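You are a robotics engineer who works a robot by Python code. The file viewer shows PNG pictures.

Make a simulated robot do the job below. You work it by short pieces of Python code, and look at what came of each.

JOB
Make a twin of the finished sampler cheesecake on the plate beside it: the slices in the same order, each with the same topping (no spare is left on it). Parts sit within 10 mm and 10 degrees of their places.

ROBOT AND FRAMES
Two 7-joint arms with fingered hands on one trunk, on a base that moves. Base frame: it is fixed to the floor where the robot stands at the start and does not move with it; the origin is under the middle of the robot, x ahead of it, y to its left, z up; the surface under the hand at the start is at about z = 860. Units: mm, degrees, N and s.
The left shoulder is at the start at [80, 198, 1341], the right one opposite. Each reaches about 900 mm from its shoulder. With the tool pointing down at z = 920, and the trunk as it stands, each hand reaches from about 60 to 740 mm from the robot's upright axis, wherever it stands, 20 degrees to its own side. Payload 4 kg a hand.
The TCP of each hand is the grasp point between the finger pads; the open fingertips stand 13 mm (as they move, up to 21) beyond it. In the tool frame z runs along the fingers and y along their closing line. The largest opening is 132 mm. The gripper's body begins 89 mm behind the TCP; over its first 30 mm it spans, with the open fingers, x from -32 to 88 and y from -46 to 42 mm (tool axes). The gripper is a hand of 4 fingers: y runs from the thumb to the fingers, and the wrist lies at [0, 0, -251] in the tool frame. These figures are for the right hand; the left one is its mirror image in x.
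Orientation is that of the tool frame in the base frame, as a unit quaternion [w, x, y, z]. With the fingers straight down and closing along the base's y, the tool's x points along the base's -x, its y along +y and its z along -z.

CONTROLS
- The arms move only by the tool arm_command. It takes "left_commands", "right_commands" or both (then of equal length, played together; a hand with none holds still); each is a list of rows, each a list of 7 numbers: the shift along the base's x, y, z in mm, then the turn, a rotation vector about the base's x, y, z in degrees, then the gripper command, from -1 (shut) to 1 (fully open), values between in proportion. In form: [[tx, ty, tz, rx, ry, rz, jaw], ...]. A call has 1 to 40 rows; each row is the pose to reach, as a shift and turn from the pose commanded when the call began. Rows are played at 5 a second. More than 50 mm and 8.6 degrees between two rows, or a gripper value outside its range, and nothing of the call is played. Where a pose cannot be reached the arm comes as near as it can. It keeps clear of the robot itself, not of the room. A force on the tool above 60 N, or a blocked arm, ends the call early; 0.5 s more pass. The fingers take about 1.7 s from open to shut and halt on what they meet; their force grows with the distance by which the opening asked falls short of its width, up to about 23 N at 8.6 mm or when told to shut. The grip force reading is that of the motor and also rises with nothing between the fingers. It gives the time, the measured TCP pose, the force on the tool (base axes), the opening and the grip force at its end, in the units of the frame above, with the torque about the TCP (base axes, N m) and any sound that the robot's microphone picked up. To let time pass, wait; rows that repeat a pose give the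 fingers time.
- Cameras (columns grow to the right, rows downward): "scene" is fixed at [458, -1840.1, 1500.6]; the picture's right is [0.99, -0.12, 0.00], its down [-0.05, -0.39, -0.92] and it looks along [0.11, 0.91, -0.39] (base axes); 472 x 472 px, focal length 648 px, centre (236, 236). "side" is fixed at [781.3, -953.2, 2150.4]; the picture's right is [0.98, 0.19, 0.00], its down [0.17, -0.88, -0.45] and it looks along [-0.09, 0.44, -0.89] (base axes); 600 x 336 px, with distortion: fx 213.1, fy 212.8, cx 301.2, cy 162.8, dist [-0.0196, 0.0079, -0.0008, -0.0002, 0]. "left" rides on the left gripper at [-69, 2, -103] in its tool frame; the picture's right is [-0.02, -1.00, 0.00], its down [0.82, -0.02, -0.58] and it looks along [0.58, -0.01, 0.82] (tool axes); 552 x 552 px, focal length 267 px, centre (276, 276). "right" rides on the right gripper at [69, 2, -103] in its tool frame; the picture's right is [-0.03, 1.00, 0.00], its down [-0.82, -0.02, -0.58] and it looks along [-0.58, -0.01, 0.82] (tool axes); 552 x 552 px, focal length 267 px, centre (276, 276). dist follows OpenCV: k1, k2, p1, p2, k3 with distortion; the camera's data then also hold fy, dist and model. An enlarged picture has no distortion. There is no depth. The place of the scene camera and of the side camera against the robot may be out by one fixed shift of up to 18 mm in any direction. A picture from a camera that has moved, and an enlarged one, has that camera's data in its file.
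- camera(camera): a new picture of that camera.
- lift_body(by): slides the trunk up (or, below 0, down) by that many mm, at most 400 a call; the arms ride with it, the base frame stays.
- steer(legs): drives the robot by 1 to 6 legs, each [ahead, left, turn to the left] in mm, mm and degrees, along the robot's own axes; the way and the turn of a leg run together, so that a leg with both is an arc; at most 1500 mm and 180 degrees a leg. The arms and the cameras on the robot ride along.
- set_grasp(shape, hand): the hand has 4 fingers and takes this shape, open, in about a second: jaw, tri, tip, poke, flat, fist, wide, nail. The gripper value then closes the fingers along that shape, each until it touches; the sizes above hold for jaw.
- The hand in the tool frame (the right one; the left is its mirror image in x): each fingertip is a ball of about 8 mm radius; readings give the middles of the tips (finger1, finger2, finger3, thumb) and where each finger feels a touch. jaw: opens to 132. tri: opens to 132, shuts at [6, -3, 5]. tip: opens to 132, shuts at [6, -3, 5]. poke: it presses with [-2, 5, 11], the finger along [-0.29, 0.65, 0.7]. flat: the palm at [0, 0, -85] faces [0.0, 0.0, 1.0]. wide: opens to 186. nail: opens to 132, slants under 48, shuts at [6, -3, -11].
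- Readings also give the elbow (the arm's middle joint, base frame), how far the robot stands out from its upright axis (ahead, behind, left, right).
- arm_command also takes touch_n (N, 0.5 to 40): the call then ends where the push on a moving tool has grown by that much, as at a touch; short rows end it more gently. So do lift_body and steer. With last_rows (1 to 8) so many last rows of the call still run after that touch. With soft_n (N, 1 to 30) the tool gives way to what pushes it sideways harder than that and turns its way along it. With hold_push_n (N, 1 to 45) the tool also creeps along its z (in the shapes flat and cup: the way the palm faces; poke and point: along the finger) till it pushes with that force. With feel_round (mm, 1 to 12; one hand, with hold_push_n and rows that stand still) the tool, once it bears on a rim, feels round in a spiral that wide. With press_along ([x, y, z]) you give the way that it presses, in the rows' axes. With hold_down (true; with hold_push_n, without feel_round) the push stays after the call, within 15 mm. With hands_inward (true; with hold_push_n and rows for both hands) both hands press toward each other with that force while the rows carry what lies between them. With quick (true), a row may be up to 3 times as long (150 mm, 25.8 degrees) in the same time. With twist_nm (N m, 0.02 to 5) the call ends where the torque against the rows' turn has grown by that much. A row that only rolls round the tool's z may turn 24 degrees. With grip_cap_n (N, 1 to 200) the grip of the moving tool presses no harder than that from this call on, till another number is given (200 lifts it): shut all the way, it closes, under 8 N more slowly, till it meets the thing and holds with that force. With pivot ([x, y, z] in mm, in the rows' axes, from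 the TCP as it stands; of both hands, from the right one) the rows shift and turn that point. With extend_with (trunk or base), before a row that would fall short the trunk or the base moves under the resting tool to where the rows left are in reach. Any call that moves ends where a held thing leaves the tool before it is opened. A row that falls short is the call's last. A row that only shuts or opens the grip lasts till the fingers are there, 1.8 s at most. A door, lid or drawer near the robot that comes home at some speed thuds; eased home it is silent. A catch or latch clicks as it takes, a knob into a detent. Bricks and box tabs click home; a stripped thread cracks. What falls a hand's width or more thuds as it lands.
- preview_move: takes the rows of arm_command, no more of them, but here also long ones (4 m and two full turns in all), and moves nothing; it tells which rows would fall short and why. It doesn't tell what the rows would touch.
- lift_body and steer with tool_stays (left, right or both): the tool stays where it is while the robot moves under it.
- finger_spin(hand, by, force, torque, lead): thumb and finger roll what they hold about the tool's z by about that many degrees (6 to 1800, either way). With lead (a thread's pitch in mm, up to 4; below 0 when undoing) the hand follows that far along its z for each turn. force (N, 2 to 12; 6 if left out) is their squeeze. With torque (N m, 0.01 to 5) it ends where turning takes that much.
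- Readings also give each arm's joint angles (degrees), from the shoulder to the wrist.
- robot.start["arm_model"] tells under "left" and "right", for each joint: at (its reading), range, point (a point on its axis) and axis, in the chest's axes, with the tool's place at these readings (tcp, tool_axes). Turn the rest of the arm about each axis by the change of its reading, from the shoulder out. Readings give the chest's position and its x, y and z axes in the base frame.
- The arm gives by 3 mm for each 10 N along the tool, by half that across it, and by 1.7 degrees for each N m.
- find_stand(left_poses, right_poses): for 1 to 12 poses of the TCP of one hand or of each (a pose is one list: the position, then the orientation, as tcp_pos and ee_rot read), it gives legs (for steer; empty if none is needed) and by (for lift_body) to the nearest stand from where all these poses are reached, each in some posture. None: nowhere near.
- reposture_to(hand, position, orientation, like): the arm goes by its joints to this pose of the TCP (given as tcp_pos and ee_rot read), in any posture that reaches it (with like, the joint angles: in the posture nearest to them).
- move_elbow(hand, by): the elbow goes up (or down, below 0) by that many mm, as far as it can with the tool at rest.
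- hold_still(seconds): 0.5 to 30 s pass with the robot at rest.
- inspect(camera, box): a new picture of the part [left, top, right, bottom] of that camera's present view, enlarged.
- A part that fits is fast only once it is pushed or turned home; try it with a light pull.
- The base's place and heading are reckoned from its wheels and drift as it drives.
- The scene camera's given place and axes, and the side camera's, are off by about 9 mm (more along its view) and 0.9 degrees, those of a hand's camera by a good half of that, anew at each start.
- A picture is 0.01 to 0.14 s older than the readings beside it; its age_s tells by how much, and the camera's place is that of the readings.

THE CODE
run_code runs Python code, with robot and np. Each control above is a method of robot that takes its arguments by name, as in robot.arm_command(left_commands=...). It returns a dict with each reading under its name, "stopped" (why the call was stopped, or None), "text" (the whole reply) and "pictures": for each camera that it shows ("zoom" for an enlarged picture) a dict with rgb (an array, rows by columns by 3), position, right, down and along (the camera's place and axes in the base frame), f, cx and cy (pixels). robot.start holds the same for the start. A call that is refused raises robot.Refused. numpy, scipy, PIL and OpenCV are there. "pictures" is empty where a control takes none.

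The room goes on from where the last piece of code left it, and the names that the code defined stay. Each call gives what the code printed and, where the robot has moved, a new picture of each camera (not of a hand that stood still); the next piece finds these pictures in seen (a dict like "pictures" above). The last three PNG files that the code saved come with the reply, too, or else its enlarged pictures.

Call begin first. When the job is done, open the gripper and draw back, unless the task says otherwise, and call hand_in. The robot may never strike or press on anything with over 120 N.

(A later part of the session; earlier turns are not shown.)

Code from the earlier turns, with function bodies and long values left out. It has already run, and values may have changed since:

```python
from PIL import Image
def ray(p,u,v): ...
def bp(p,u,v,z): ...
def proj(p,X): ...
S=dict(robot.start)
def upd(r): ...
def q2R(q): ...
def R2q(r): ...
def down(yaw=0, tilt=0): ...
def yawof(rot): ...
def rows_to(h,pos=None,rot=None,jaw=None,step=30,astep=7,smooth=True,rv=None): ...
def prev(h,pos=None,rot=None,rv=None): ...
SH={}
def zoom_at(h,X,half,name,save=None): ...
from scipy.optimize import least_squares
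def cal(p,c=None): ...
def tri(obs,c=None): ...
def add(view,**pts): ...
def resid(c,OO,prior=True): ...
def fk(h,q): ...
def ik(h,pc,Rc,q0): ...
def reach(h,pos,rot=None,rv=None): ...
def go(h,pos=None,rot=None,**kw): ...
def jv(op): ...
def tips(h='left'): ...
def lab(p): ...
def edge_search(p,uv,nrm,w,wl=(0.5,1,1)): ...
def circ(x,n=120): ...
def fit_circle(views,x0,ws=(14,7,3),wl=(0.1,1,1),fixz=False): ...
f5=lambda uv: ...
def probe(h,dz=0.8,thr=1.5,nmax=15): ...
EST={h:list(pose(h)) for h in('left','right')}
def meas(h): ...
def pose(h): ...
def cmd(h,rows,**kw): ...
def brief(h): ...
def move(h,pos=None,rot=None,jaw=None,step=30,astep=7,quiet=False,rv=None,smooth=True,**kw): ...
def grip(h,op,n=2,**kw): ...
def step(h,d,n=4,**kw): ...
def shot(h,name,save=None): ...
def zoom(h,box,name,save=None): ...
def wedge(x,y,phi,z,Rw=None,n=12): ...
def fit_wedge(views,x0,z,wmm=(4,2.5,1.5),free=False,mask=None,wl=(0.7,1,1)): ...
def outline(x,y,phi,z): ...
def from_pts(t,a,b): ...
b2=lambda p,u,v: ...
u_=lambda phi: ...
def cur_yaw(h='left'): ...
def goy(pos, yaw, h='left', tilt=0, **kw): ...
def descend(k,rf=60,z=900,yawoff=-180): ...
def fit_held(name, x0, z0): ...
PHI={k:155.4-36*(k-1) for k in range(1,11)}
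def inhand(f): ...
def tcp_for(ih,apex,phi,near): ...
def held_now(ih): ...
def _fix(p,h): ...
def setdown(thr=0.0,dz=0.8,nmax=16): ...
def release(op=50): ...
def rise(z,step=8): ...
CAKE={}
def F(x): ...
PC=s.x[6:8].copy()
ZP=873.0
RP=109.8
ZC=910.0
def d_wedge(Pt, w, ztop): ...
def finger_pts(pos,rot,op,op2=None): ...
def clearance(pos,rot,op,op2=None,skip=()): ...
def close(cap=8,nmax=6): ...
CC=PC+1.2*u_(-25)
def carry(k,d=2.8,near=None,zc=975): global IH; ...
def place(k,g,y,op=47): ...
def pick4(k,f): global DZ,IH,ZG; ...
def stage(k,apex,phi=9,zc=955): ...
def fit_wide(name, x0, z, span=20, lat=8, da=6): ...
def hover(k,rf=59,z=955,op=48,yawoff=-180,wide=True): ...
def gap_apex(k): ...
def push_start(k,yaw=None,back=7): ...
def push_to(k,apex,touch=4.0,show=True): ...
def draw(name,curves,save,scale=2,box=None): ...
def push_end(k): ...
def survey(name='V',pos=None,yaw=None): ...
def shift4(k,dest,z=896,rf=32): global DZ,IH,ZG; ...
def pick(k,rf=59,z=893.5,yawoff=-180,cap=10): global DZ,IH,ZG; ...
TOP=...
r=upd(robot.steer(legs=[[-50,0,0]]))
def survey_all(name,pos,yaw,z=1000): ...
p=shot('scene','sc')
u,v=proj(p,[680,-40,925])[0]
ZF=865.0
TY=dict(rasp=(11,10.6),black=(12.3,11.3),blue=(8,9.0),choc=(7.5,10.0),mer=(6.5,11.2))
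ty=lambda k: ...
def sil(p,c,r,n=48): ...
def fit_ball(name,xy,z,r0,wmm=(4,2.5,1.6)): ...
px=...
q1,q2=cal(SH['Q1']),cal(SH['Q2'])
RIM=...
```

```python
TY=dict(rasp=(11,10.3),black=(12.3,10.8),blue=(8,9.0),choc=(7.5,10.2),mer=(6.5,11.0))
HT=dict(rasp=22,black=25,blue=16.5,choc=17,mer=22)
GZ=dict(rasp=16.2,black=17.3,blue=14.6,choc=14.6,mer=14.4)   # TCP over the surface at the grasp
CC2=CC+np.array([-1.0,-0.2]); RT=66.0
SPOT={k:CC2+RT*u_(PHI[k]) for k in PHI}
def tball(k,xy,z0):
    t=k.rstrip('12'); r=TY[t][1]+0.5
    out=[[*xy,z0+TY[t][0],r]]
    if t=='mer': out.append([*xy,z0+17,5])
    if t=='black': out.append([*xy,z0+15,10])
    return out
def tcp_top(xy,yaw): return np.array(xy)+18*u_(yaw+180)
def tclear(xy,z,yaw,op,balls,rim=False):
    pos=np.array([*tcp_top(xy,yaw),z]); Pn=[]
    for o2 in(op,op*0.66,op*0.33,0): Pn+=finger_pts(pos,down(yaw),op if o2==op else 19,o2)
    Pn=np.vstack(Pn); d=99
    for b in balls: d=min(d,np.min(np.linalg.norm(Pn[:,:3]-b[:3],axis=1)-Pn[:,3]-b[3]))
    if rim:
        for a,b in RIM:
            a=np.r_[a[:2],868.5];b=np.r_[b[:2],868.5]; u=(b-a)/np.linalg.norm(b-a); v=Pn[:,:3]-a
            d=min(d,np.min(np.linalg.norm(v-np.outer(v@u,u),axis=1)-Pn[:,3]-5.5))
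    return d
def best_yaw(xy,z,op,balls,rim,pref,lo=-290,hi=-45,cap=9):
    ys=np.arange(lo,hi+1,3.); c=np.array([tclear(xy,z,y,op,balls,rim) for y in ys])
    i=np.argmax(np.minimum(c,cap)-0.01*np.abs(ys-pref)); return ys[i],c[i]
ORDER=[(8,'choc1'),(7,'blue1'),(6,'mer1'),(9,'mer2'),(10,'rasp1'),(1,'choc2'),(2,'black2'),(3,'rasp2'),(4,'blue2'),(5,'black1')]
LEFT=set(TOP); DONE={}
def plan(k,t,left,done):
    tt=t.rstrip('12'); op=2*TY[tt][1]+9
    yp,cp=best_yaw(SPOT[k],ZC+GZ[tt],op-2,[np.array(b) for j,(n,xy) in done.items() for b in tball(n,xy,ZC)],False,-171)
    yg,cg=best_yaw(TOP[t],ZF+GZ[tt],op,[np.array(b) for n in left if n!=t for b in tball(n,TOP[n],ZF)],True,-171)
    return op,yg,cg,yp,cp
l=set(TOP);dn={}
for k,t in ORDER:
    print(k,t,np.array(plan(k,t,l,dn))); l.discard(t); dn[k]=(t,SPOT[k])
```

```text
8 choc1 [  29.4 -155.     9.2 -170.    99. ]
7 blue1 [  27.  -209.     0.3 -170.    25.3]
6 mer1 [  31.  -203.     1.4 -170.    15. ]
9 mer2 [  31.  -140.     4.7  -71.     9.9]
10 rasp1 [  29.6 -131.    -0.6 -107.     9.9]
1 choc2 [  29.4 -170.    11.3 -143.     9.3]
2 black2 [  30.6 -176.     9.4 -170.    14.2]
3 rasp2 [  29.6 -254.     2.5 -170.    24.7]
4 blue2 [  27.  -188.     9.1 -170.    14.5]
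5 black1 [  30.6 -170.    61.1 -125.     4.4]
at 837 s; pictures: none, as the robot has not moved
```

```python
KIND={1:'choc',2:'black',3:'rasp',4:'blue',5:'black',6:'mer',7:'blue',8:'choc',9:'mer',10:'rasp'}
YS=np.arange(-300,-39,3.)
PG={};PP={}
for t in TOP:
    tt=t.rstrip('12'); op=2*TY[tt][1]+9
    PG[t]={'rim':np.array([tclear(TOP[t],ZF+GZ[tt],y,op,[],True) for y in YS])}
    for n in TOP:
        if n!=t and np.linalg.norm(TOP[n]-TOP[t])<100: PG[t][n]=np.array([tclear(TOP[t],ZF+GZ[tt],y,op,[np.array(b) for b in tball(n,TOP[n],ZF)]) for y in YS])
for k in KIND:
    tt=KIND[k]; op=2*TY[tt][1]+7; PP[k]={}
    for j in KIND:
        if j!=k and np.linalg.norm(SPOT[j]-SPOT[k])<100: PP[k][j]=np.array([tclear(SPOT[k],ZC+GZ[tt],y,op,[np.array(b) for b in tball(KIND[j],SPOT[j],ZC)]) for y in YS])
from functools import lru_cache
@lru_cache(None)
def cg_(t,left): return np.min([v for n,v in PG[t].items() if n=='rim' or n in left],0).max()
@lru_cache(None)
def cp_(k,done): return np.min([np.full(len(YS),99.)]+[v for j,v in PP[k].items() if j in done],0).max()
@lru_cache(None)
def solve(left,done):
    if not left: return 0,()
    best=(1e9,())
    for k in KIND:
        if k in done: continue
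        b=cp_(k,done)
        if b<2: continue
        for t in left:
            if t.rstrip('12')!=KIND[k]: continue
            a=cg_(t,left-{t}); c,seq=solve(left-{t},done|{k}); c+=np.exp(-a/2)+np.exp(-b/2)
            if c<best[0]: best=(c,((k,t,round(a,1),round(b,1)),)+seq)
    return best
c,seq=solve(frozenset(TOP),frozenset())
ORDER=[(k,t) for k,t,a,b in seq]
l=set(TOP);dn={}
for k,t in ORDER:
    print(k,t,np.array(plan(k,t,l,dn))); l.discard(t); dn[k]=(t,SPOT[k])
```

```text
2 black1 [  30.6 -170.    13.7 -170.    99. ]
1 choc1 [  29.4 -155.     9.2 -269.    10. ]
10 rasp2 [  29.6 -254.     1.7 -227.     9.1]
9 mer1 [  31.  -149.     9.  -194.     9.2]
8 choc2 [  29.4 -170.    22.  -170.    14.3]
7 blue1 [  27.  -170.    14.  -170.    25.3]
6 mer2 [  31.  -170.    16.2 -170.    15. ]
5 black2 [  30.6 -170.    24.7 -143.    10.1]
4 blue2 [  27.  -188.     9.1 -104.    10.1]
3 rasp1 [  29.6 -131.    -0.6 -140.     4.1]
at 837 s; pictures: none, as the robot has not moved
```

```python
def t_see(t,xy,z0,name='TZ',half=60):
    zc,r0=ty(t); zoom_at('left',[*xy,z0+zc],half,name)
    x,e=fit_ball(name,xy,z0+zc,r0); return x,e,draw(name,[sil(cal(SH[name]),[*x[:2],z0+zc],x[2])],None,0.75)
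def t_down(k,t,dzg=0,op=None,yg=None):
    global PL_
    tt=t.rstrip('12'); o,y_,cg,yp,cp=plan(k,t,LEFT,DONE); op=o if op is None else op; yg=y_ if yg is None else yg
    PL_=dict(op=op,yg=yg,yp=yp,gz=GZ[tt]+dzg); print(PL_,cg,cp)
    if pose('left')[0][2]<955: rise(960,15)
    goy([*tcp_top(TOP[t],yg),960],yg,jaw=jv(op),quiet=True)
    goy([*tcp_top(TOP[t],yg),915],yg,step=12,quiet=True); grip('left',op,n=2)
    x,e,im1=t_see(t,TOP[t],ZF); print('hover',TOP[t],x,e); assert np.linalg.norm(x[:2]-TOP[t])<4.5; TOP[t]=x[:2]
    goy([*tcp_top(TOP[t],yg),897],yg,step=6,quiet=True)
    goy([*tcp_top(TOP[t],yg),ZF+PL_['gz']],yg,step=2.5,touch_n=2.5)
    x,e,im2=t_see(t,TOP[t],ZF); print('down',x,e,'open',S['left_opening'])
    off=x[:2]-(pose('left')[0][:2]-18*u_(yg+180)); print('off along x, y of tool',off@u_(yg+180),off@u_(yg+90))
    Image.fromarray(np.hstack([im1,im2])).save('a.png')
    return off
off=t_down(2,'black1')
```

```text
{'op': 30.6, 'yg': np.float64(-170.0), 'yp': np.float64(-170.0), 'gz': 17.3} 13.666667451932057 99
l t 838.6 est [590.2 470.5 959.9] meas [591.2 471.6 959.5] yaw 9.1 F [-0.1, 0.0, 0.3] op 89.1 gf 0.1 J [  10   -8   88   22   45 -127  134] 
hover [501.2 434. ] [501.2 434.8  10.3] 0.48870742825392827
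l t 850.9 est [519.2 437.7 882.2] meas [519.8 437.2 881.9] yaw -170.0 F [-0.7, 0.7, 0.3] op 31.2 gf 0.0 J [   7  -21   62   66   50 -134  -37] 
down [501.6 434.5  10.4] 0.32445443544600455 open 31.2
off along x, y of tool 0.10870367675789798 0.16510189981977558
at 851 s; pictures: scene, left, side, a.png
```

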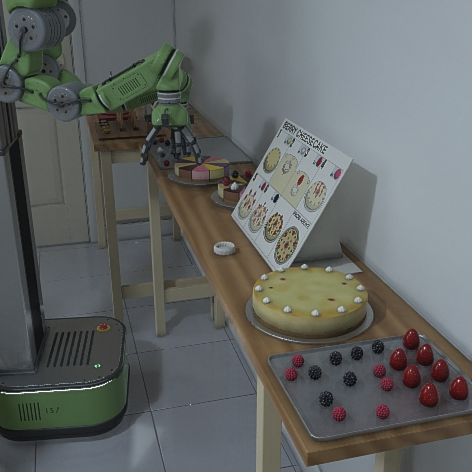

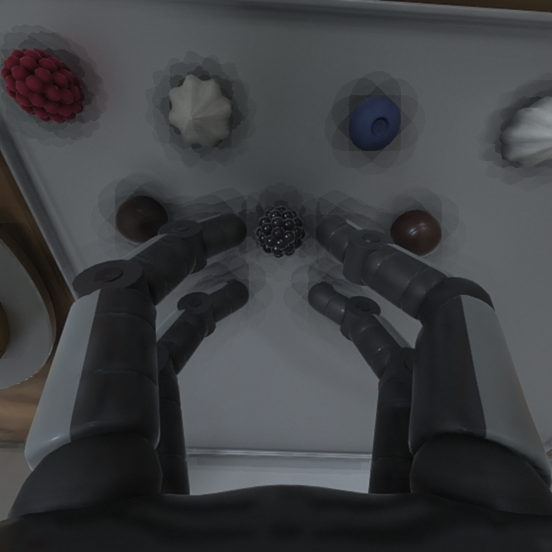

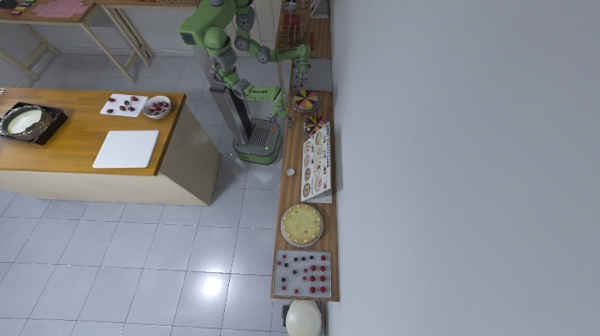

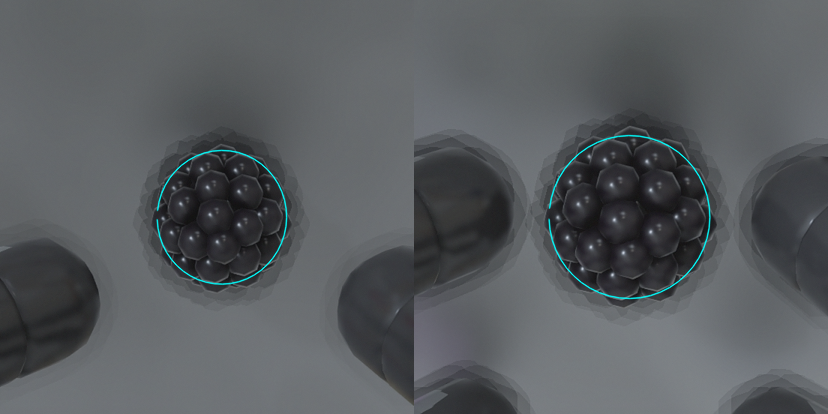

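```python
def t_grab(t,cap=4):
    global TIH
    ok=close(cap,nmax=8)
    zg=pose('left')[0][2]; PL_['zg']=zg; yg=cur_yaw(); xy=pose('left')[0][:2]-18*u_(yg+180)
    x0,e,im1=t_see(t,xy,ZF)
    rise(zg+20,4)
    p=pose('left')[0]; xy=p[:2]-18*u_(yg+180)
    x1,e,im2=t_see(t,xy,ZF+p[2]-zg); off=x1[:2]-xy; TIH=np.array([off@u_(yg+180),off@u_(yg+90)])
    print('held',x0,x1,e,TIH,S['left_opening'],S['left_finger_force'],[q[1] for q in S['left_fingertips']])
    Image.fromarray(np.hstack([im1,im2])).save('b.png')
    assert ok and S['left_fingertips'][0][1]-S['left_fingertips'][3][1]>24
t_grab('black1')
```

```text
closed 12.8 3.9 [16.7, 5.0, -7.7, -16.7] [[-19.3, 10.5, 5.1], None, None, [-18.0, -10.7, 4.9]] [-0.16, 0.1, 0.22]
l t 854.9 est [519.7 437.7 902.1] meas [520.5 437.7 901.9] yaw -169.9 F [0.5, 0.4, 0.1] op 12.8 gf 3.7 J [   7  -22   66   65   53 -138  -34] 
held [501.8 435.   10.3] [502.7 434.8  10.5] 0.3841572094847712 [ 0.8 -0.1] 12.8 3.7 [16.7, 5.0, -7.7, -16.7]
at 855 s; pictures: scene, left, side, b.png
```

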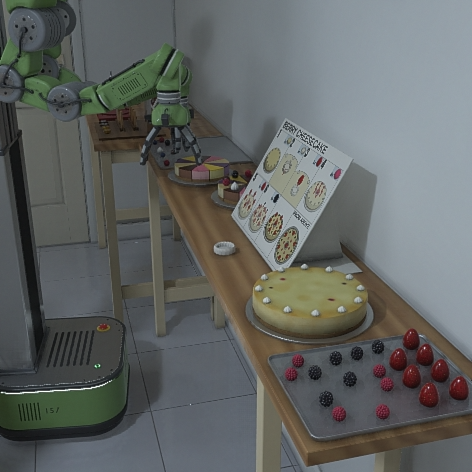

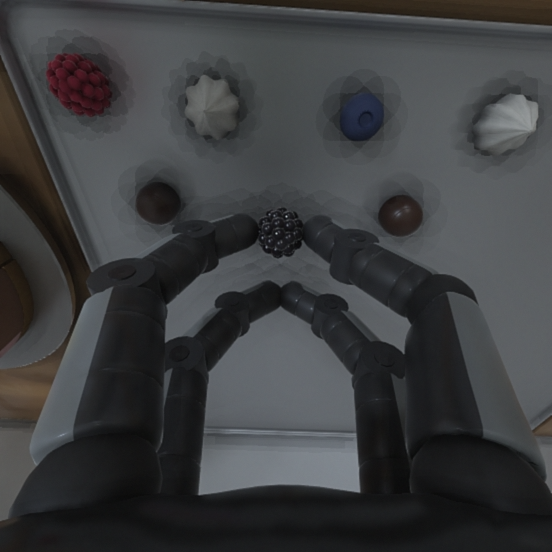

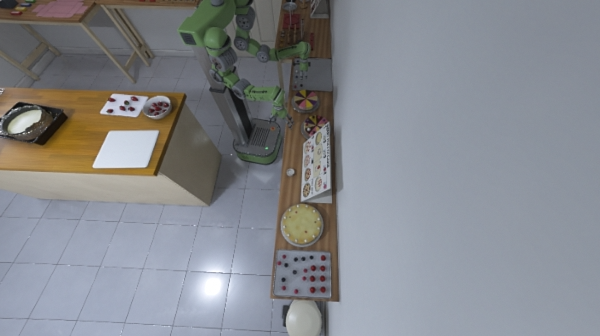

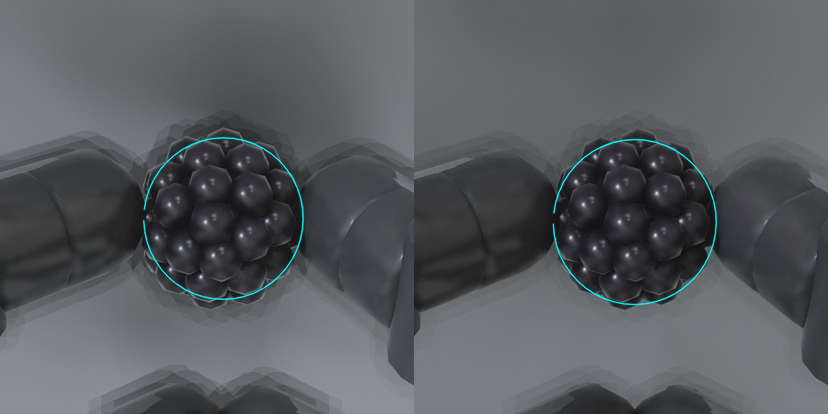

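```python
def t_place(k,t,z0=3.0):
    yp=PL_['yp']; gz=PL_['zg']-ZF
    rise(968,15)
    tgt=SPOT[k]-TIH[0]*u_(yp+180)-TIH[1]*u_(yp+90); g=tcp_top(tgt,yp)
    goy([*g,968],yp,step=18,astep=6,quiet=True)
    p=pose('left')[0]; x,e,im0=t_see(t,SPOT[k],p[2]-gz); print('over spot',x[:2]-SPOT[k],x[2],e); assert np.linalg.norm(x[:2]-SPOT[k])<3
    goy([*g,ZC+gz+15],yp,step=8,quiet=True)
    goy([*g,ZC+gz+z0],yp,step=2.5,touch_n=2.0)
    if not S['stopped']: setdown(0.45,dz=0.6,nmax=11)
    x,e,im1=t_see(t,SPOT[k],ZC)
    op=PL_['op']-2
    cmd('left',[[0,0,0,0,0,0,jv(o)] for o in np.linspace(S['left_opening']-3,op,8)]+[[0,0,0,0,0,0,jv(op)]]*4)
    print('open',S['left_opening'],[q[1] for q in S['left_fingertips']])
    x,e,im2=t_see(t,SPOT[k],ZC); print('released',x[:2]-SPOT[k],e)
    rise(pose('left')[0][2]+20,3)
    rise(968,10)
    x,e,im3=t_see(t,x[:2],ZC); print('after',x[:2]-SPOT[k],e)
    Image.fromarray(np.vstack([np.hstack([im0,im1]),np.hstack([im2,im3])])).save('c.png')
    LEFT.discard(t); DONE[k]=(t,x[:2])
t_place(2,'black1')
```

```text
l t 856.7 est [519.5 437.6 967.9] meas [519.2 437.5 967.6] yaw -170.0 F [-0.7, 0.1, 0.2] op 12.8 gf 3.6 J [   6  -26   82   57   60 -148  -26] 
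over spot [-0.4  0.8] 10.49883451317828 0.543411491357502
l t 863.8 est [563.  261.8 929.7] meas [562.6 262.1 928.6] yaw -170.0 F [0.2, -0.3, 0.1] op 11.9 gf 4.2 J [ -17  -10   71   45   50 -134  -13] 
929.4:0.2  928.9:-0.2  928.2:-0.2  927.6:-0.4  927.5:0.8  
open 29.0 [22.2, 22.7, -21.5, -22.4]
released [-0.2  0.8] 0.37385423763789233
l t 874.5 est [562.9 262.4 947.6] meas [562.5 262.  947.7] yaw -169.9 F [0.2, 0.3, 0.5] op 29.0 gf 0.1 J [ -17  -10   74   43   52 -137  -11] 
l t 875.7 est [562.8 262.  967.9] meas [562.7 261.  967.6] yaw -169.9 F [-0.8, 0.0, 0.1] op 29.0 gf 0.0 J [ -17  -10   78   41   54 -140   -8] 
after [-0.1  0.2] 0.34328754967510244
at 876 s; pictures: scene, left, side, c.png
```

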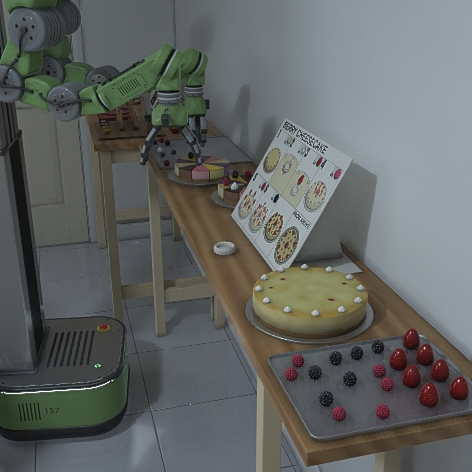

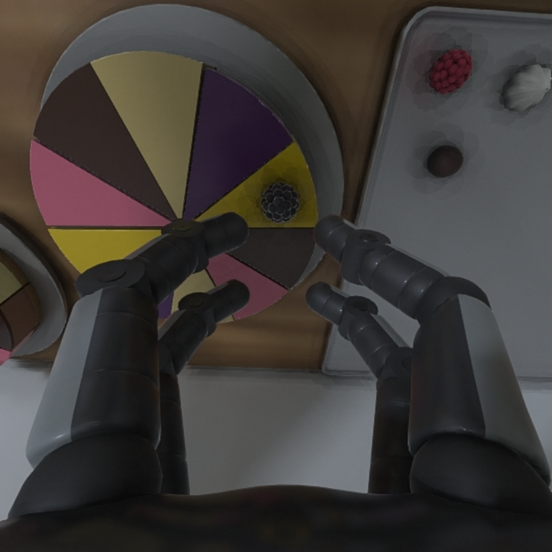

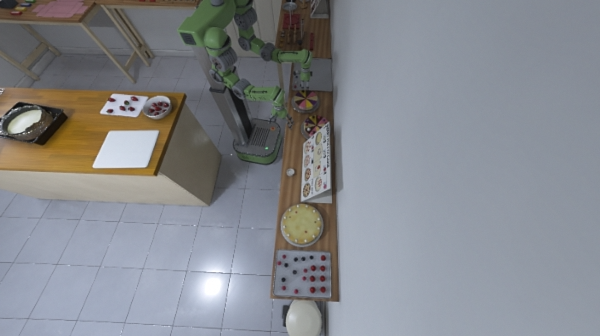

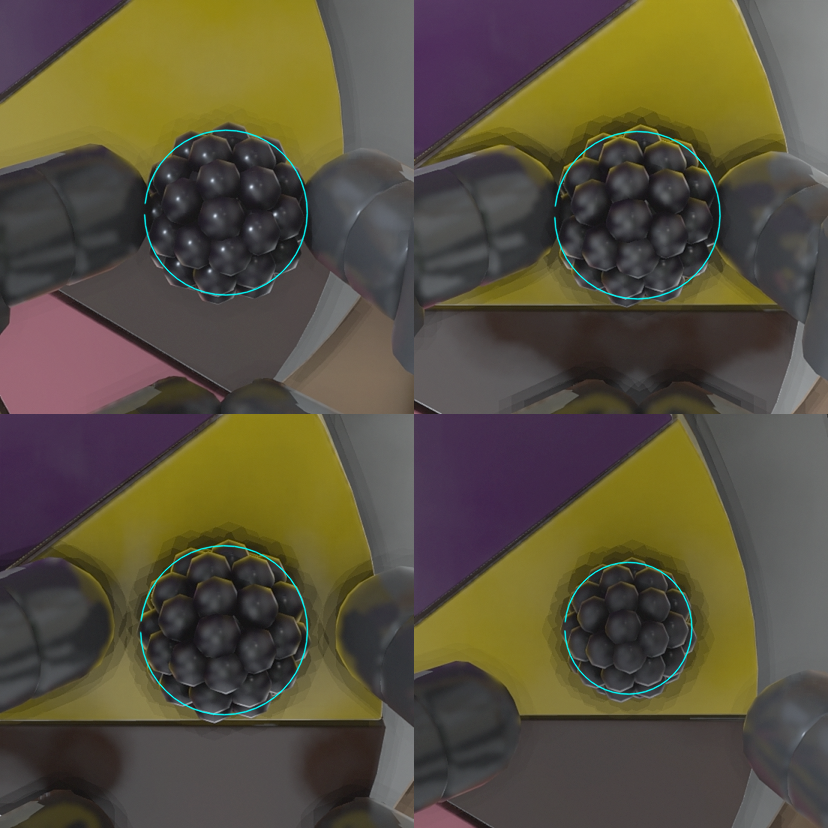

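```python
def t_pick(k,t,cap=4,**kw):
    off=t_down(k,t,**kw)
    if S['stopped']: raise RuntimeError('touched on the way down')
    assert np.linalg.norm(off)<2.5
    if np.linalg.norm(off)>0.9: step('left',[*off*0.8,0],4)
    t_grab(t,cap)
t_pick(1,'choc1')
```

```text
{'op': 29.4, 'yg': np.float64(-155.0), 'yp': np.float64(-269.0), 'gz': 14.6} 9.17745071009068 10.21630531691115
hover [509.7 371.6] [510.2 370.1  10.8] 0.17804185517014137
l t 883.0 est [526.5 377.7 879.5] meas [526.3 377.7 879.1] yaw -155.0 F [-0.7, -0.5, 0.4] op 29.2 gf 0.0 J [  -2  -24   72   54   45 -127  -18] 
down [511.2 369.5  10.9] 0.14593636492839282 open 29.2
off along x, y of tool 0.6434678716051501 0.975440716571068
closed 9.9 4.2 [16.8, 5.9, -6.5, -15.3] [[-19.6, 11.2, 6.6], None, None, [-17.3, -8.8, 6.2]] [-0.23, -0.51, 0.35]
l t 887.7 est [527.4 378.3 899.7] meas [527.4 379.  899.7] yaw -155.1 F [0.8, -0.1, 0.5] op 9.9 gf 4.0 J [  -2  -25   76   53   48 -131  -15] 
held [511.3 369.4  10.9] [511.5 369.5  10.7] 0.2424419804387496 [-0.1  1.3] 9.9 4.0 [16.8, 5.9, -6.5, -15.3]
at 888 s; pictures: scene, left, side, a.png, b.png
```

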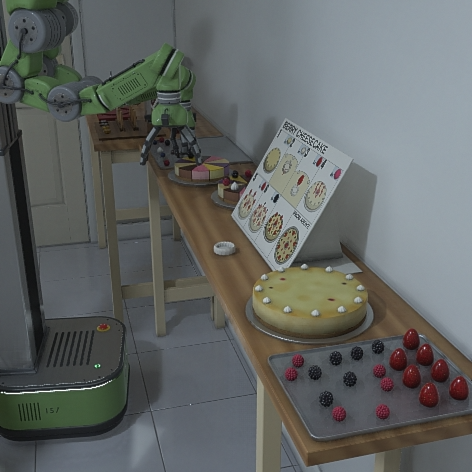

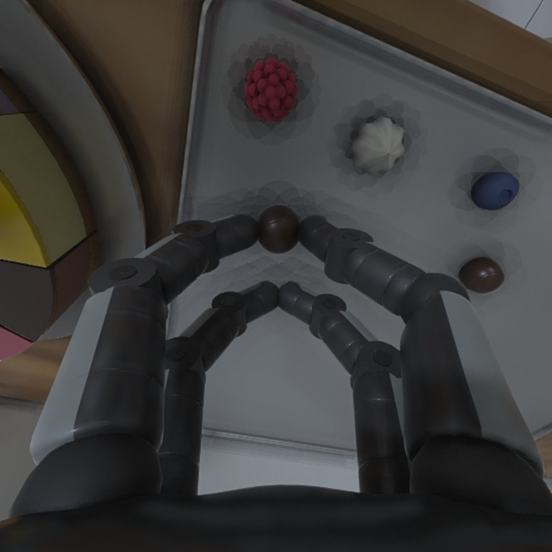

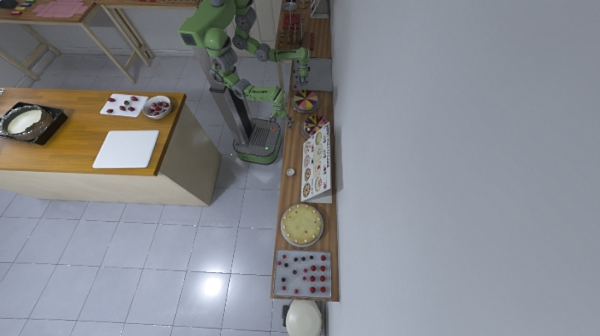

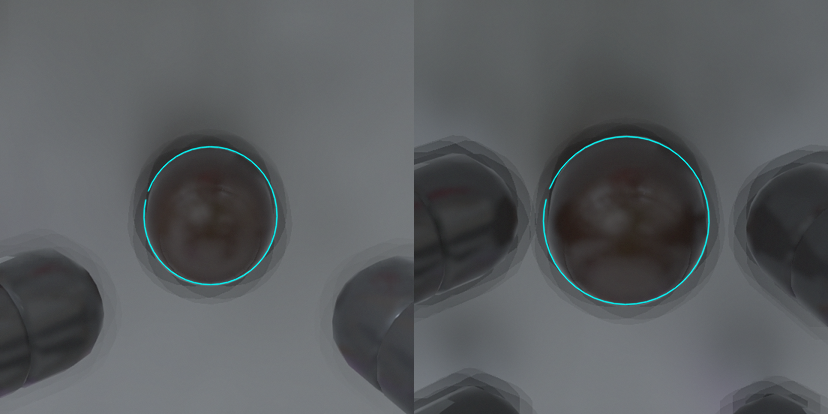

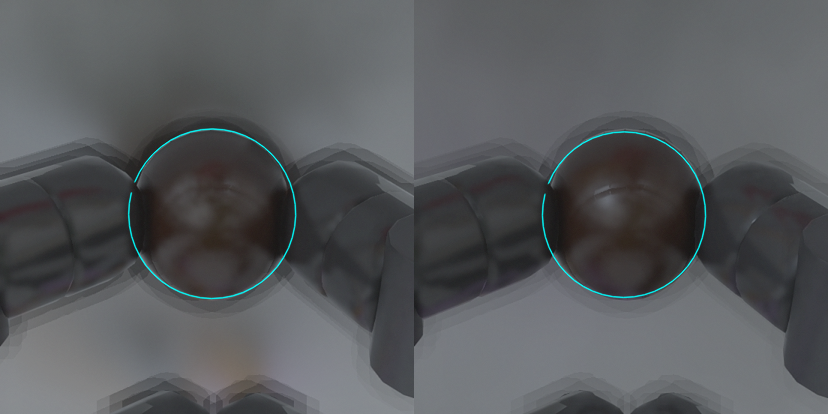

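```python
t_place(1,'choc1')
off=t_down(10,'rasp2',dzg=1.0,op=27.5)
```

```text
l t 889.5 est [527.6 378.1 968.2] meas [528.  377.8 968.8] yaw -155.1 F [-0.6, -0.9, 0.1] op 9.8 gf 4.2 J [  -2  -28   90   48   56 -143   -7] 
over spot [0.1 0.3] 10.836505567723965 0.1387501950114486
l t 897.6 est [520.3 210.9 927.9] meas [520.6 211.2 928.3] yaw 91.0 F [0.1, -0.3, 0.3] op 9.2 gf 3.9 J [ -26  -12   65   57   55 -142  -98] 
927.2:-0.0  926.7:-0.3  926.3:0.6  
open 26.5 [21.7, 21.7, -20.4, -21.9]
released [ 0.9 -0.6] 0.18947905875789695
l t 906.6 est [519.9 210.9 945.9] meas [519.3 211.1 945. ] yaw 91.1 F [-0.2, 0.3, -0.2] op 26.5 gf 0.1 J [ -26  -13   68   56   58 -144  -96] 
l t 907.9 est [520.  210.9 968.3] meas [520.2 210.9 969.1] yaw 91.1 F [-0.9, -0.4, -0.3] op 26.6 gf 0.1 J [ -26  -14   74   54   61 -148  -93] 
after [-0.5  0.3] 0.14959006486393334
{'op': 27.5, 'yg': np.float64(-254.0), 'yp': np.float64(-227.0), 'gz': 17.2} 1.7252859164045589 9.546841633736495
hover [449.9 675.1] [451.  676.6  10.1] 0.24494356383300636
l t 918.1 est [455.7 659.3 882.1] meas [455.2 659.4 881.8] yaw 106.0 F [0.1, -0.7, 0.0] op 26.6 gf 0.0 J [  40  -12   54   62   48 -131 -156] 
down [450.8 677.1  10.1] 0.23236600783157318 open 26.6
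off along x, y of tool -0.4541957538314761 -0.14370523991701176
at 918 s; pictures: scene, left, side, c.png, a.png
```

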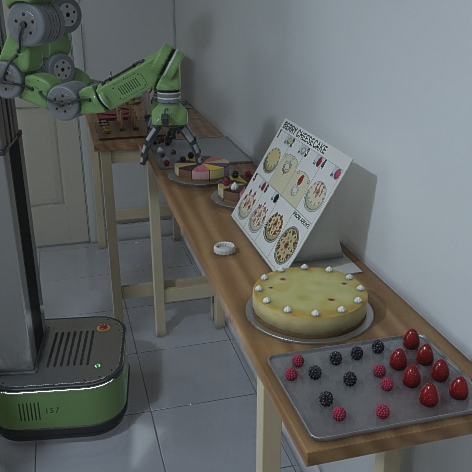

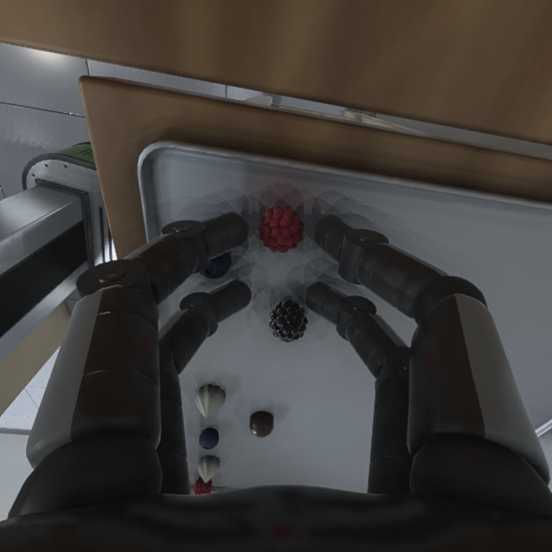

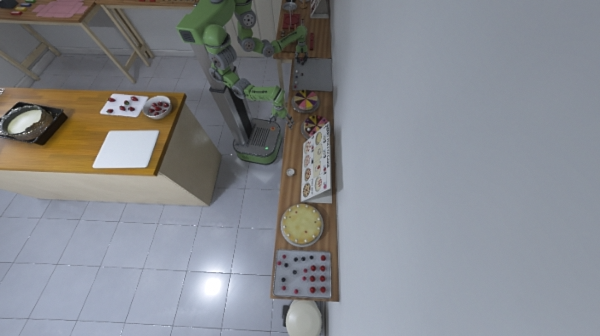

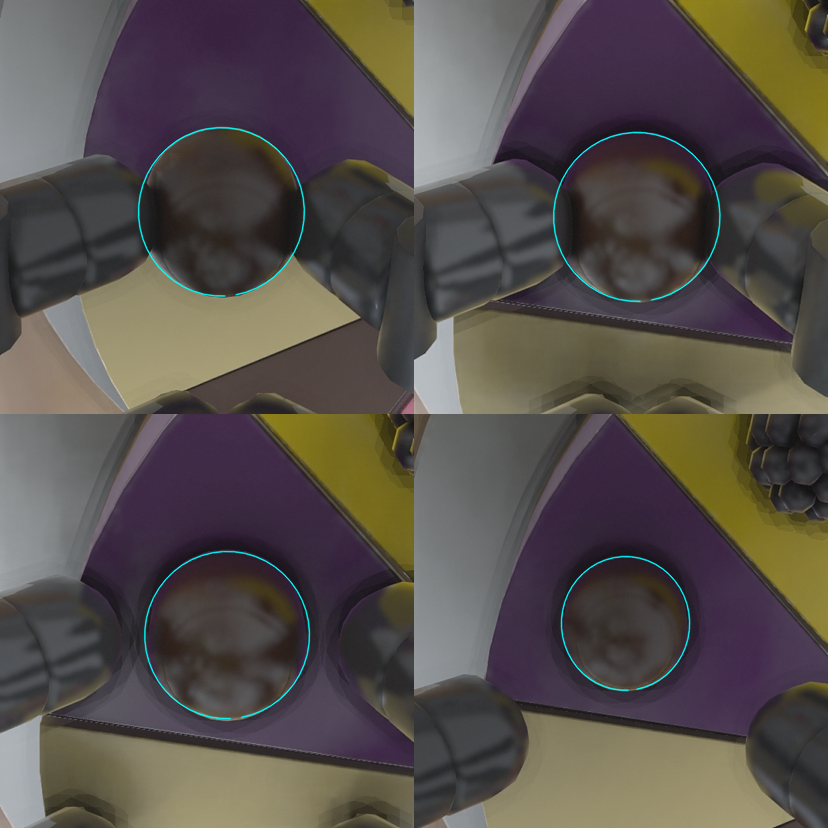

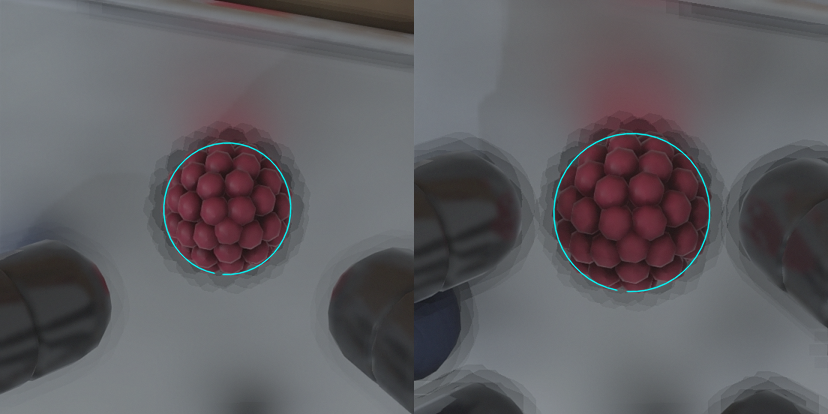

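```python
t_grab('rasp2')
rise(968,12); goy([520,560,968],-227,step=18,quiet=True)
t_place(10,'rasp2')
t_pick(9,'mer1')
```

```text
closed 12.1 4.4 [17.1, 5.8, -7.2, -16.5] [[-18.6, 11.0, 4.9], None, None, [-18.2, -9.6, 5.5]] [-0.1, 0.17, -0.15]
l t 921.9 est [455.6 659.2 902.3] meas [455.6 658.8 902.8] yaw 106.0 F [-0.4, -0.1, -0.2] op 12.1 gf 4.0 J [  40  -13   58   61   50 -135 -154] 
held [450.4 677.    9.6] [450.2 676.4  10.2] 0.28988903104700736 [-0.1  0.4] 12.1 4.0 [17.1, 5.8, -7.2, -16.5]
l t 924.1 est [455.5 659.1 967.7] meas [455.1 659.1 966.9] yaw 106.0 F [0.9, 0.0, -0.1] op 12.0 gf 3.8 J [  40  -16   72   56   60 -148 -144] 
l t 926.8 est [519.8 560.  967.9] meas [519.5 560.7 967.6] yaw 133.0 F [0.4, -1.2, 0.0] op 11.9 gf 4.2 J [  24  -18   80   48   55 -141 -106] 
over spot [-0.3  0.7] 9.526865057986894 0.40317543066935735
l t 936.0 est [526.1 175.3 930. ] meas [525.3 175.4 929.8] yaw 133.0 F [0.1, -0.2, 1.2] op 10.9 gf 4.4 J [ -30  -12   77   37   46 -128  -62] 
929.2:0.1  928.7:0.1  928.2:-0.2  927.9:0.2  927.1:1.3  
open 24.4 [20.9, 20.5, -21.2, -21.4]
released [-0.3  0.6] 0.19668317917068262
l t 946.6 est [526.1 175.9 947.1] meas [525.9 175.9 947.2] yaw 133.0 F [-0.6, -0.1, -0.4] op 24.4 gf 0.1 J [ -30  -11   80   35   47 -131  -60] 
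l t 948.0 est [526.2 176.  968.3] meas [526.5 176.2 968.9] yaw 133.0 F [0.1, 0.5, 0.3] op 24.4 gf 0.1 J [ -30  -11   84   34   50 -134  -58] 
after [-0.4 -0.4] 0.21003073302852684
{'op': 31.0, 'yg': np.float64(-149.0), 'yp': np.float64(-194.0), 'gz': 14.4} 9.010595326554203 9.438168964518283
hover [462.6 396.1] [462.3 395.7  11.4] 0.5684151744417271
l t 957.4 est [477.8 405.  878.9] meas [477.8 405.1 877.9] yaw -149.0 F [-0.1, -0.8, -0.4] op 29.6 gf 0.1 J [   2  -37   75   65   47 -129  -14] 
down [463.2 395.6  11.7] 0.4601323691000189 open 29.6
off along x, y of tool 0.6459896485997968 0.5245915639945273
closed 11.7 3.9 [17.1, 5.1, -6.9, -17.7] [[-18.7, 11.4, 5.4], None, None, [-18.9, -12.5, 7.2]] [0.05, -0.29, -0.09]
l t 961.2 est [477.8 405.2 898.5] meas [477.7 405.5 897.9] yaw -149.0 F [0.2, 0.2, -0.3] op 11.9 gf 4.0 J [   2  -39   79   65   49 -133  -12] 
held [462.4 396.3  11.1] [463.1 396.8  10.8] 0.6165695610905968 [ 1.1 -0.4] 11.9 4.0 [17.1, 5.1, -6.9, -17.7]
at 961 s; pictures: scene, left, side, c.png, a.png, b.png
```

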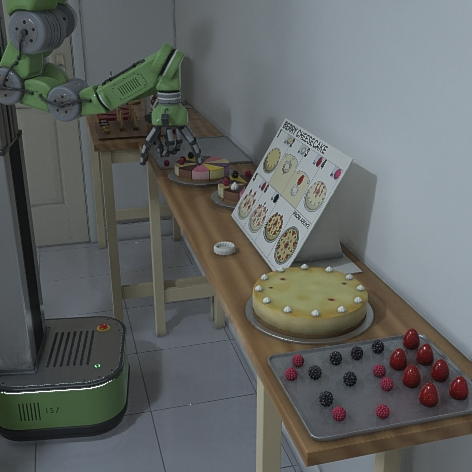

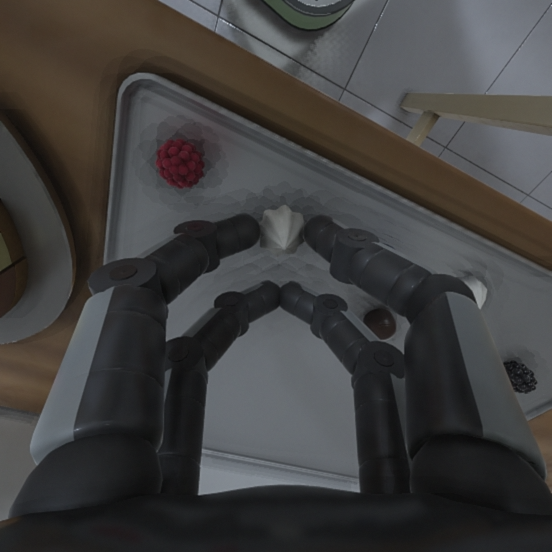

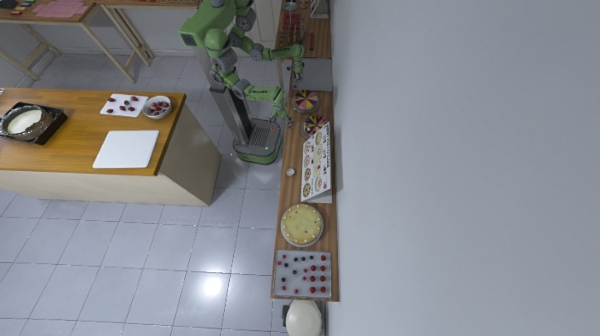

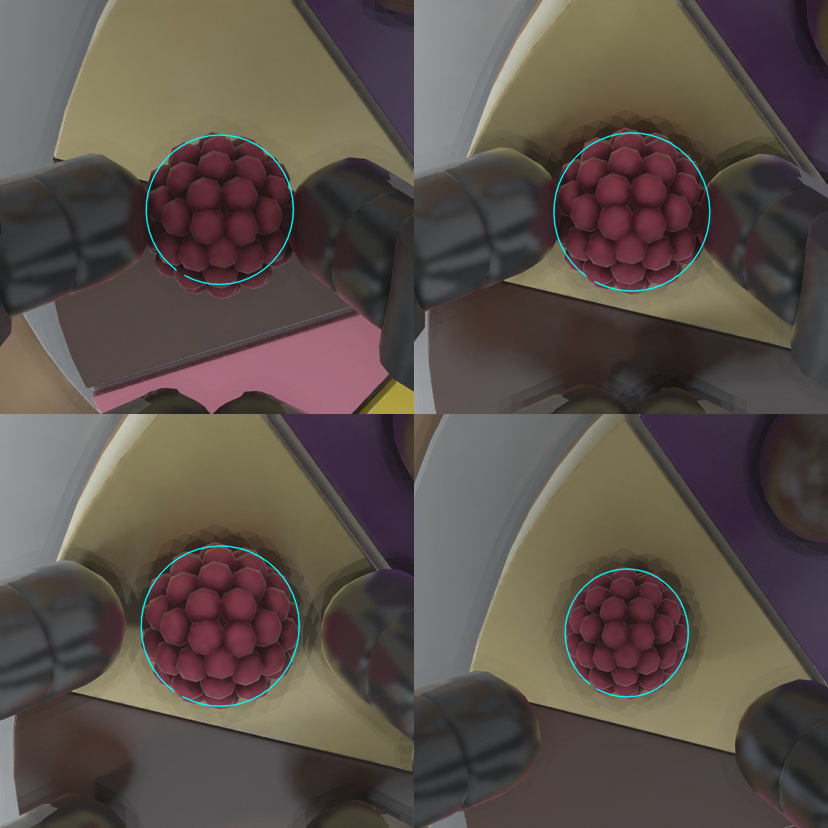

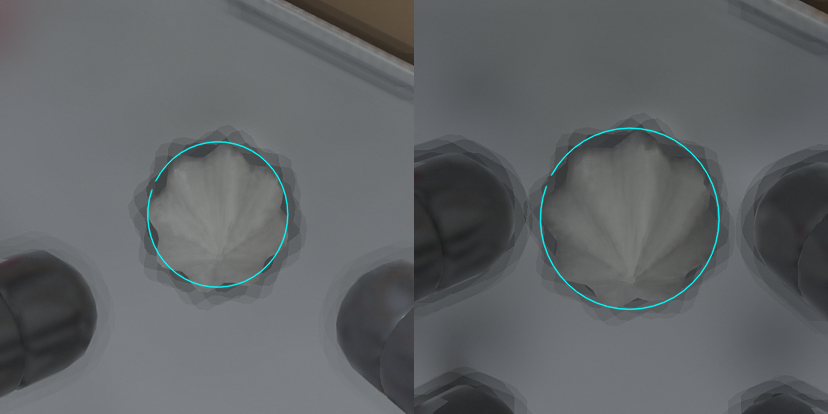

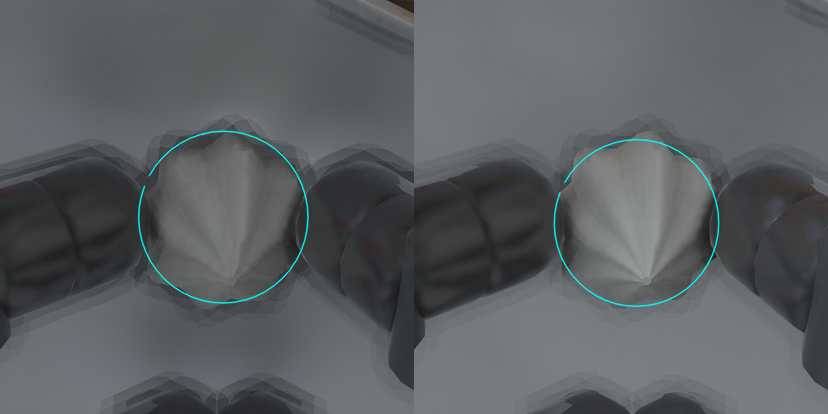

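```python
TIH*=0.6
t_place(9,'mer1')
t_pick(8,'choc2')
```

```text
l t 963.0 est [477.7 405.1 968.3] meas [477.5 405.  969.1] yaw -149.0 F [0.4, 0.3, 0.2] op 11.2 gf 4.1 J [   2  -43   93   62   59 -146   -2] 
over spot [ 0.1 -0.1] 10.71063292488252 0.6360649140400738
l t 970.3 est [550.6 148.3 926.7] meas [550.4 148.2 926.6] yaw 166.0 F [0.0, 0.6, 0.2] op 12.6 gf 3.3 J [ -31    2   63   41   49 -133  -24] 
926.1:-0.3  925.5:-0.1  924.7:0.4  924.1:1.0  
open 31.5 [23.3, 21.9, -21.9, -23.2]
released [ 0.2 -1.4] 0.436993483723738
l t 982.6 est [550.5 147.9 944.4] meas [550.9 148.6 945.1] yaw 166.0 F [0.5, 1.2, 0.2] op 28.5 gf 0.1 J [ -31    1   66   40   51 -136  -22] 
l t 984.0 est [550.7 147.9 968.1] meas [551.1 147.9 968.2] yaw 166.0 F [0.5, 0.2, 0.1] op 28.5 gf 0.0 J [ -31    2   70   37   54 -140  -19] 
after [ 0.2 -1.1] 0.6017336633089857
{'op': 29.4, 'yg': np.float64(-170.0), 'yp': np.float64(-170.0), 'gz': 14.6} 21.95783025342717 14.199177524130285
hover [487.9 498.1] [491.5 497.4  10.7] 0.12037110568318464
l t 993.5 est [509.3 500.9 879.3] meas [509.4 502.  878.6] yaw -170.0 F [0.3, 0.1, -0.4] op 28.5 gf 0.1 J [  16  -23   67   60   48 -131  -48] 
down [491.3 497.4  10.7] 0.08470446570360368 open 28.5
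off along x, y of tool -0.34129039234519704 0.36016945746542767
closed 11.6 4.3 [16.9, 6.1, -6.1, -15.8] [[-16.7, 11.6, 5.9], None, None, [-16.0, -8.5, 4.6]] [0.25, 0.14, 0.29]
l t 999.4 est [509.1 501.3 899.1] meas [508.5 501.3 899.3] yaw -170.0 F [0.1, -0.8, -0.2] op 11.4 gf 3.9 J [  16  -24   71   60   51 -135  -46] 
held [491.9 496.7  10.6] [491.8 496.9  10.7] 0.18697440077060923 [0.2 1.4] 11.4 3.9 [16.9, 6.1, -6.1, -15.8]
at 999 s; pictures: scene, left, side, c.png, a.png, b.png
```

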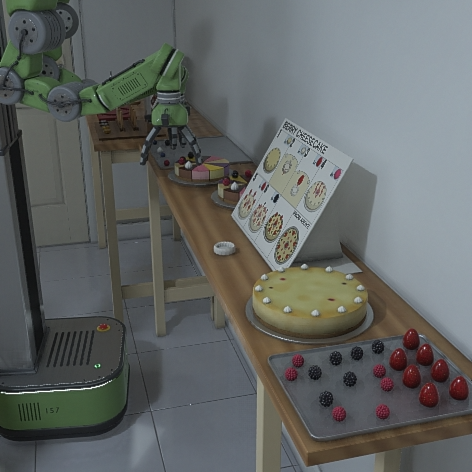

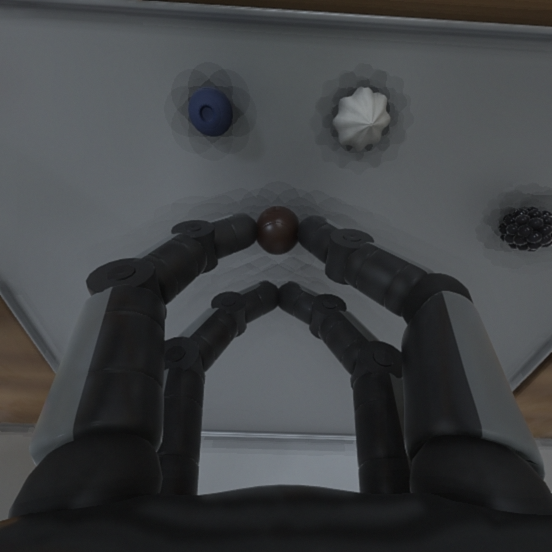

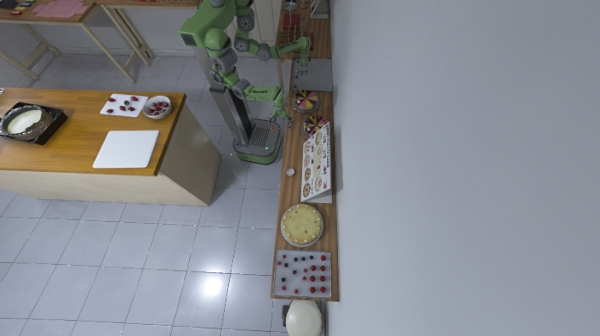

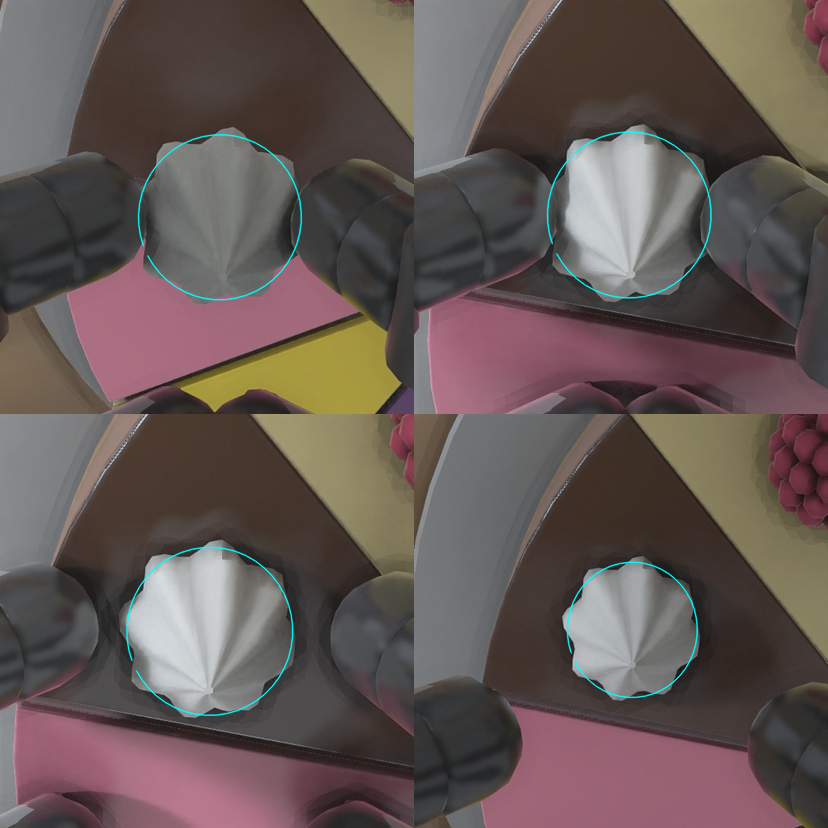

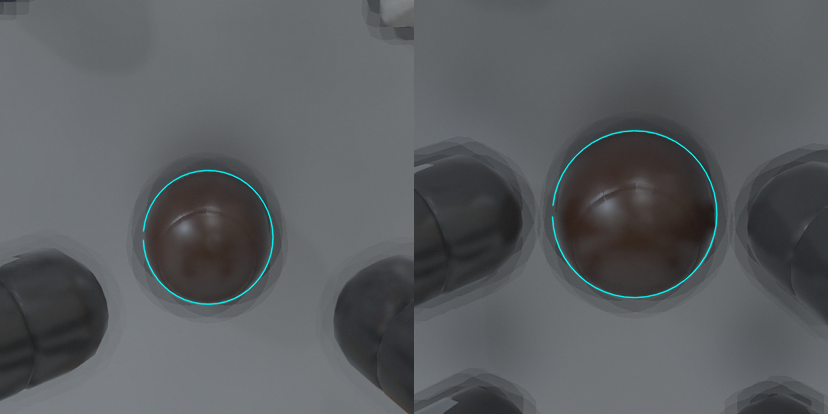

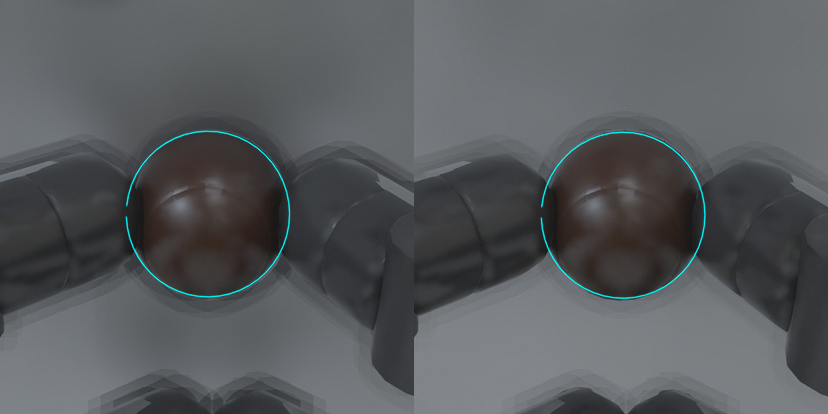

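```python
t_place(8,'choc2')
t_pick(7,'blue1')
```

```text
l t 1001.3 est [509.5 500.9 968.3] meas [510.3 499.8 968.9] yaw -170.0 F [0.0, 0.2, 0.1] op 11.4 gf 4.0 J [  16  -27   86   53   60 -148  -36] 
over spot [0.1 0.5] 10.778242283172391 0.11968501463970109
l t 1010.0 est [588.2 140.2 927.3] meas [588.2 140.2 927.8] yaw -170.0 F [0.6, 0.3, -0.6] op 10.2 gf 3.8 J [ -30   12   60   28   44 -125   -6] 
926.7:-0.1  926.0:0.0  925.4:1.4  
open 27.2 [21.2, 20.7, -21.8, -20.6]
released [1.4 1.2] 0.1371574202305686
l t 1018.4 est [588.8 140.3 945.6] meas [589.4 140.5 945.9] yaw -169.9 F [-1.2, -0.5, 0.3] op 27.2 gf 0.1 J [ -30   12   63   27   46 -128   -5] 
l t 1019.7 est [588.8 140.1 967.9] meas [589.  139.5 967.6] yaw -169.9 F [-0.4, 0.0, -1.5] op 27.2 gf 0.0 J [ -30   12   67   25   48 -131   -3] 
after [1.9 1.5] 0.15508785766130326
{'op': 27.0, 'yg': np.float64(-170.0), 'yp': np.float64(-170.0), 'gz': 14.6} 14.031635379049415 23.767335462226978
l t 1022.7 est [486.5 416.8 960.5] meas [486.5 416.8 960.5] yaw -170.0 F [0.8, -1.0, -0.7] op 27.4 gf 0.1 J [   4  -39   91   60   58 -145  -26] stopped in row 13 (left hand): the arm was blocked (arm near the robot's body); the commanded pose is now the measured one
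hover [453.3 459.3] [452.8 459.5   9.5] 0.27338803472677814
l t 1029.4 est [470.8 462.6 879.2] meas [471.3 462.5 878.2] yaw -170.0 F [0.2, 0.0, 0.7] op 27.4 gf 0.1 J [  12  -35   70   69   48 -132  -43] 
down [452.5 459.2   9.5] 0.33211564262464366 open 27.4
off along x, y of tool -0.5288829253479957 0.1726868935669676
closed 8.9 4.0 [14.5, 6.8, -6.2, -13.6] [[-18.1, 8.7, 4.8], None, None, [-17.9, -8.4, 5.2]] [-0.08, 0.17, 0.32]
l t 1033.4 est [470.5 462.6 898.7] meas [469.6 462.7 898.1] yaw -170.0 F [-0.9, -0.7, -1.3] op 8.9 gf 5.1 J [  12  -36   74   69   51 -136  -41] 
held [453.  458.9   9.4] [453.3 459.2   8.9] 0.22341357028395736 [0.4 0.4] 8.9 5.1 [14.5, 6.8, -6.2, -13.6]
at 1033 s; pictures: scene, left, side, c.png, a.png, b.png
```

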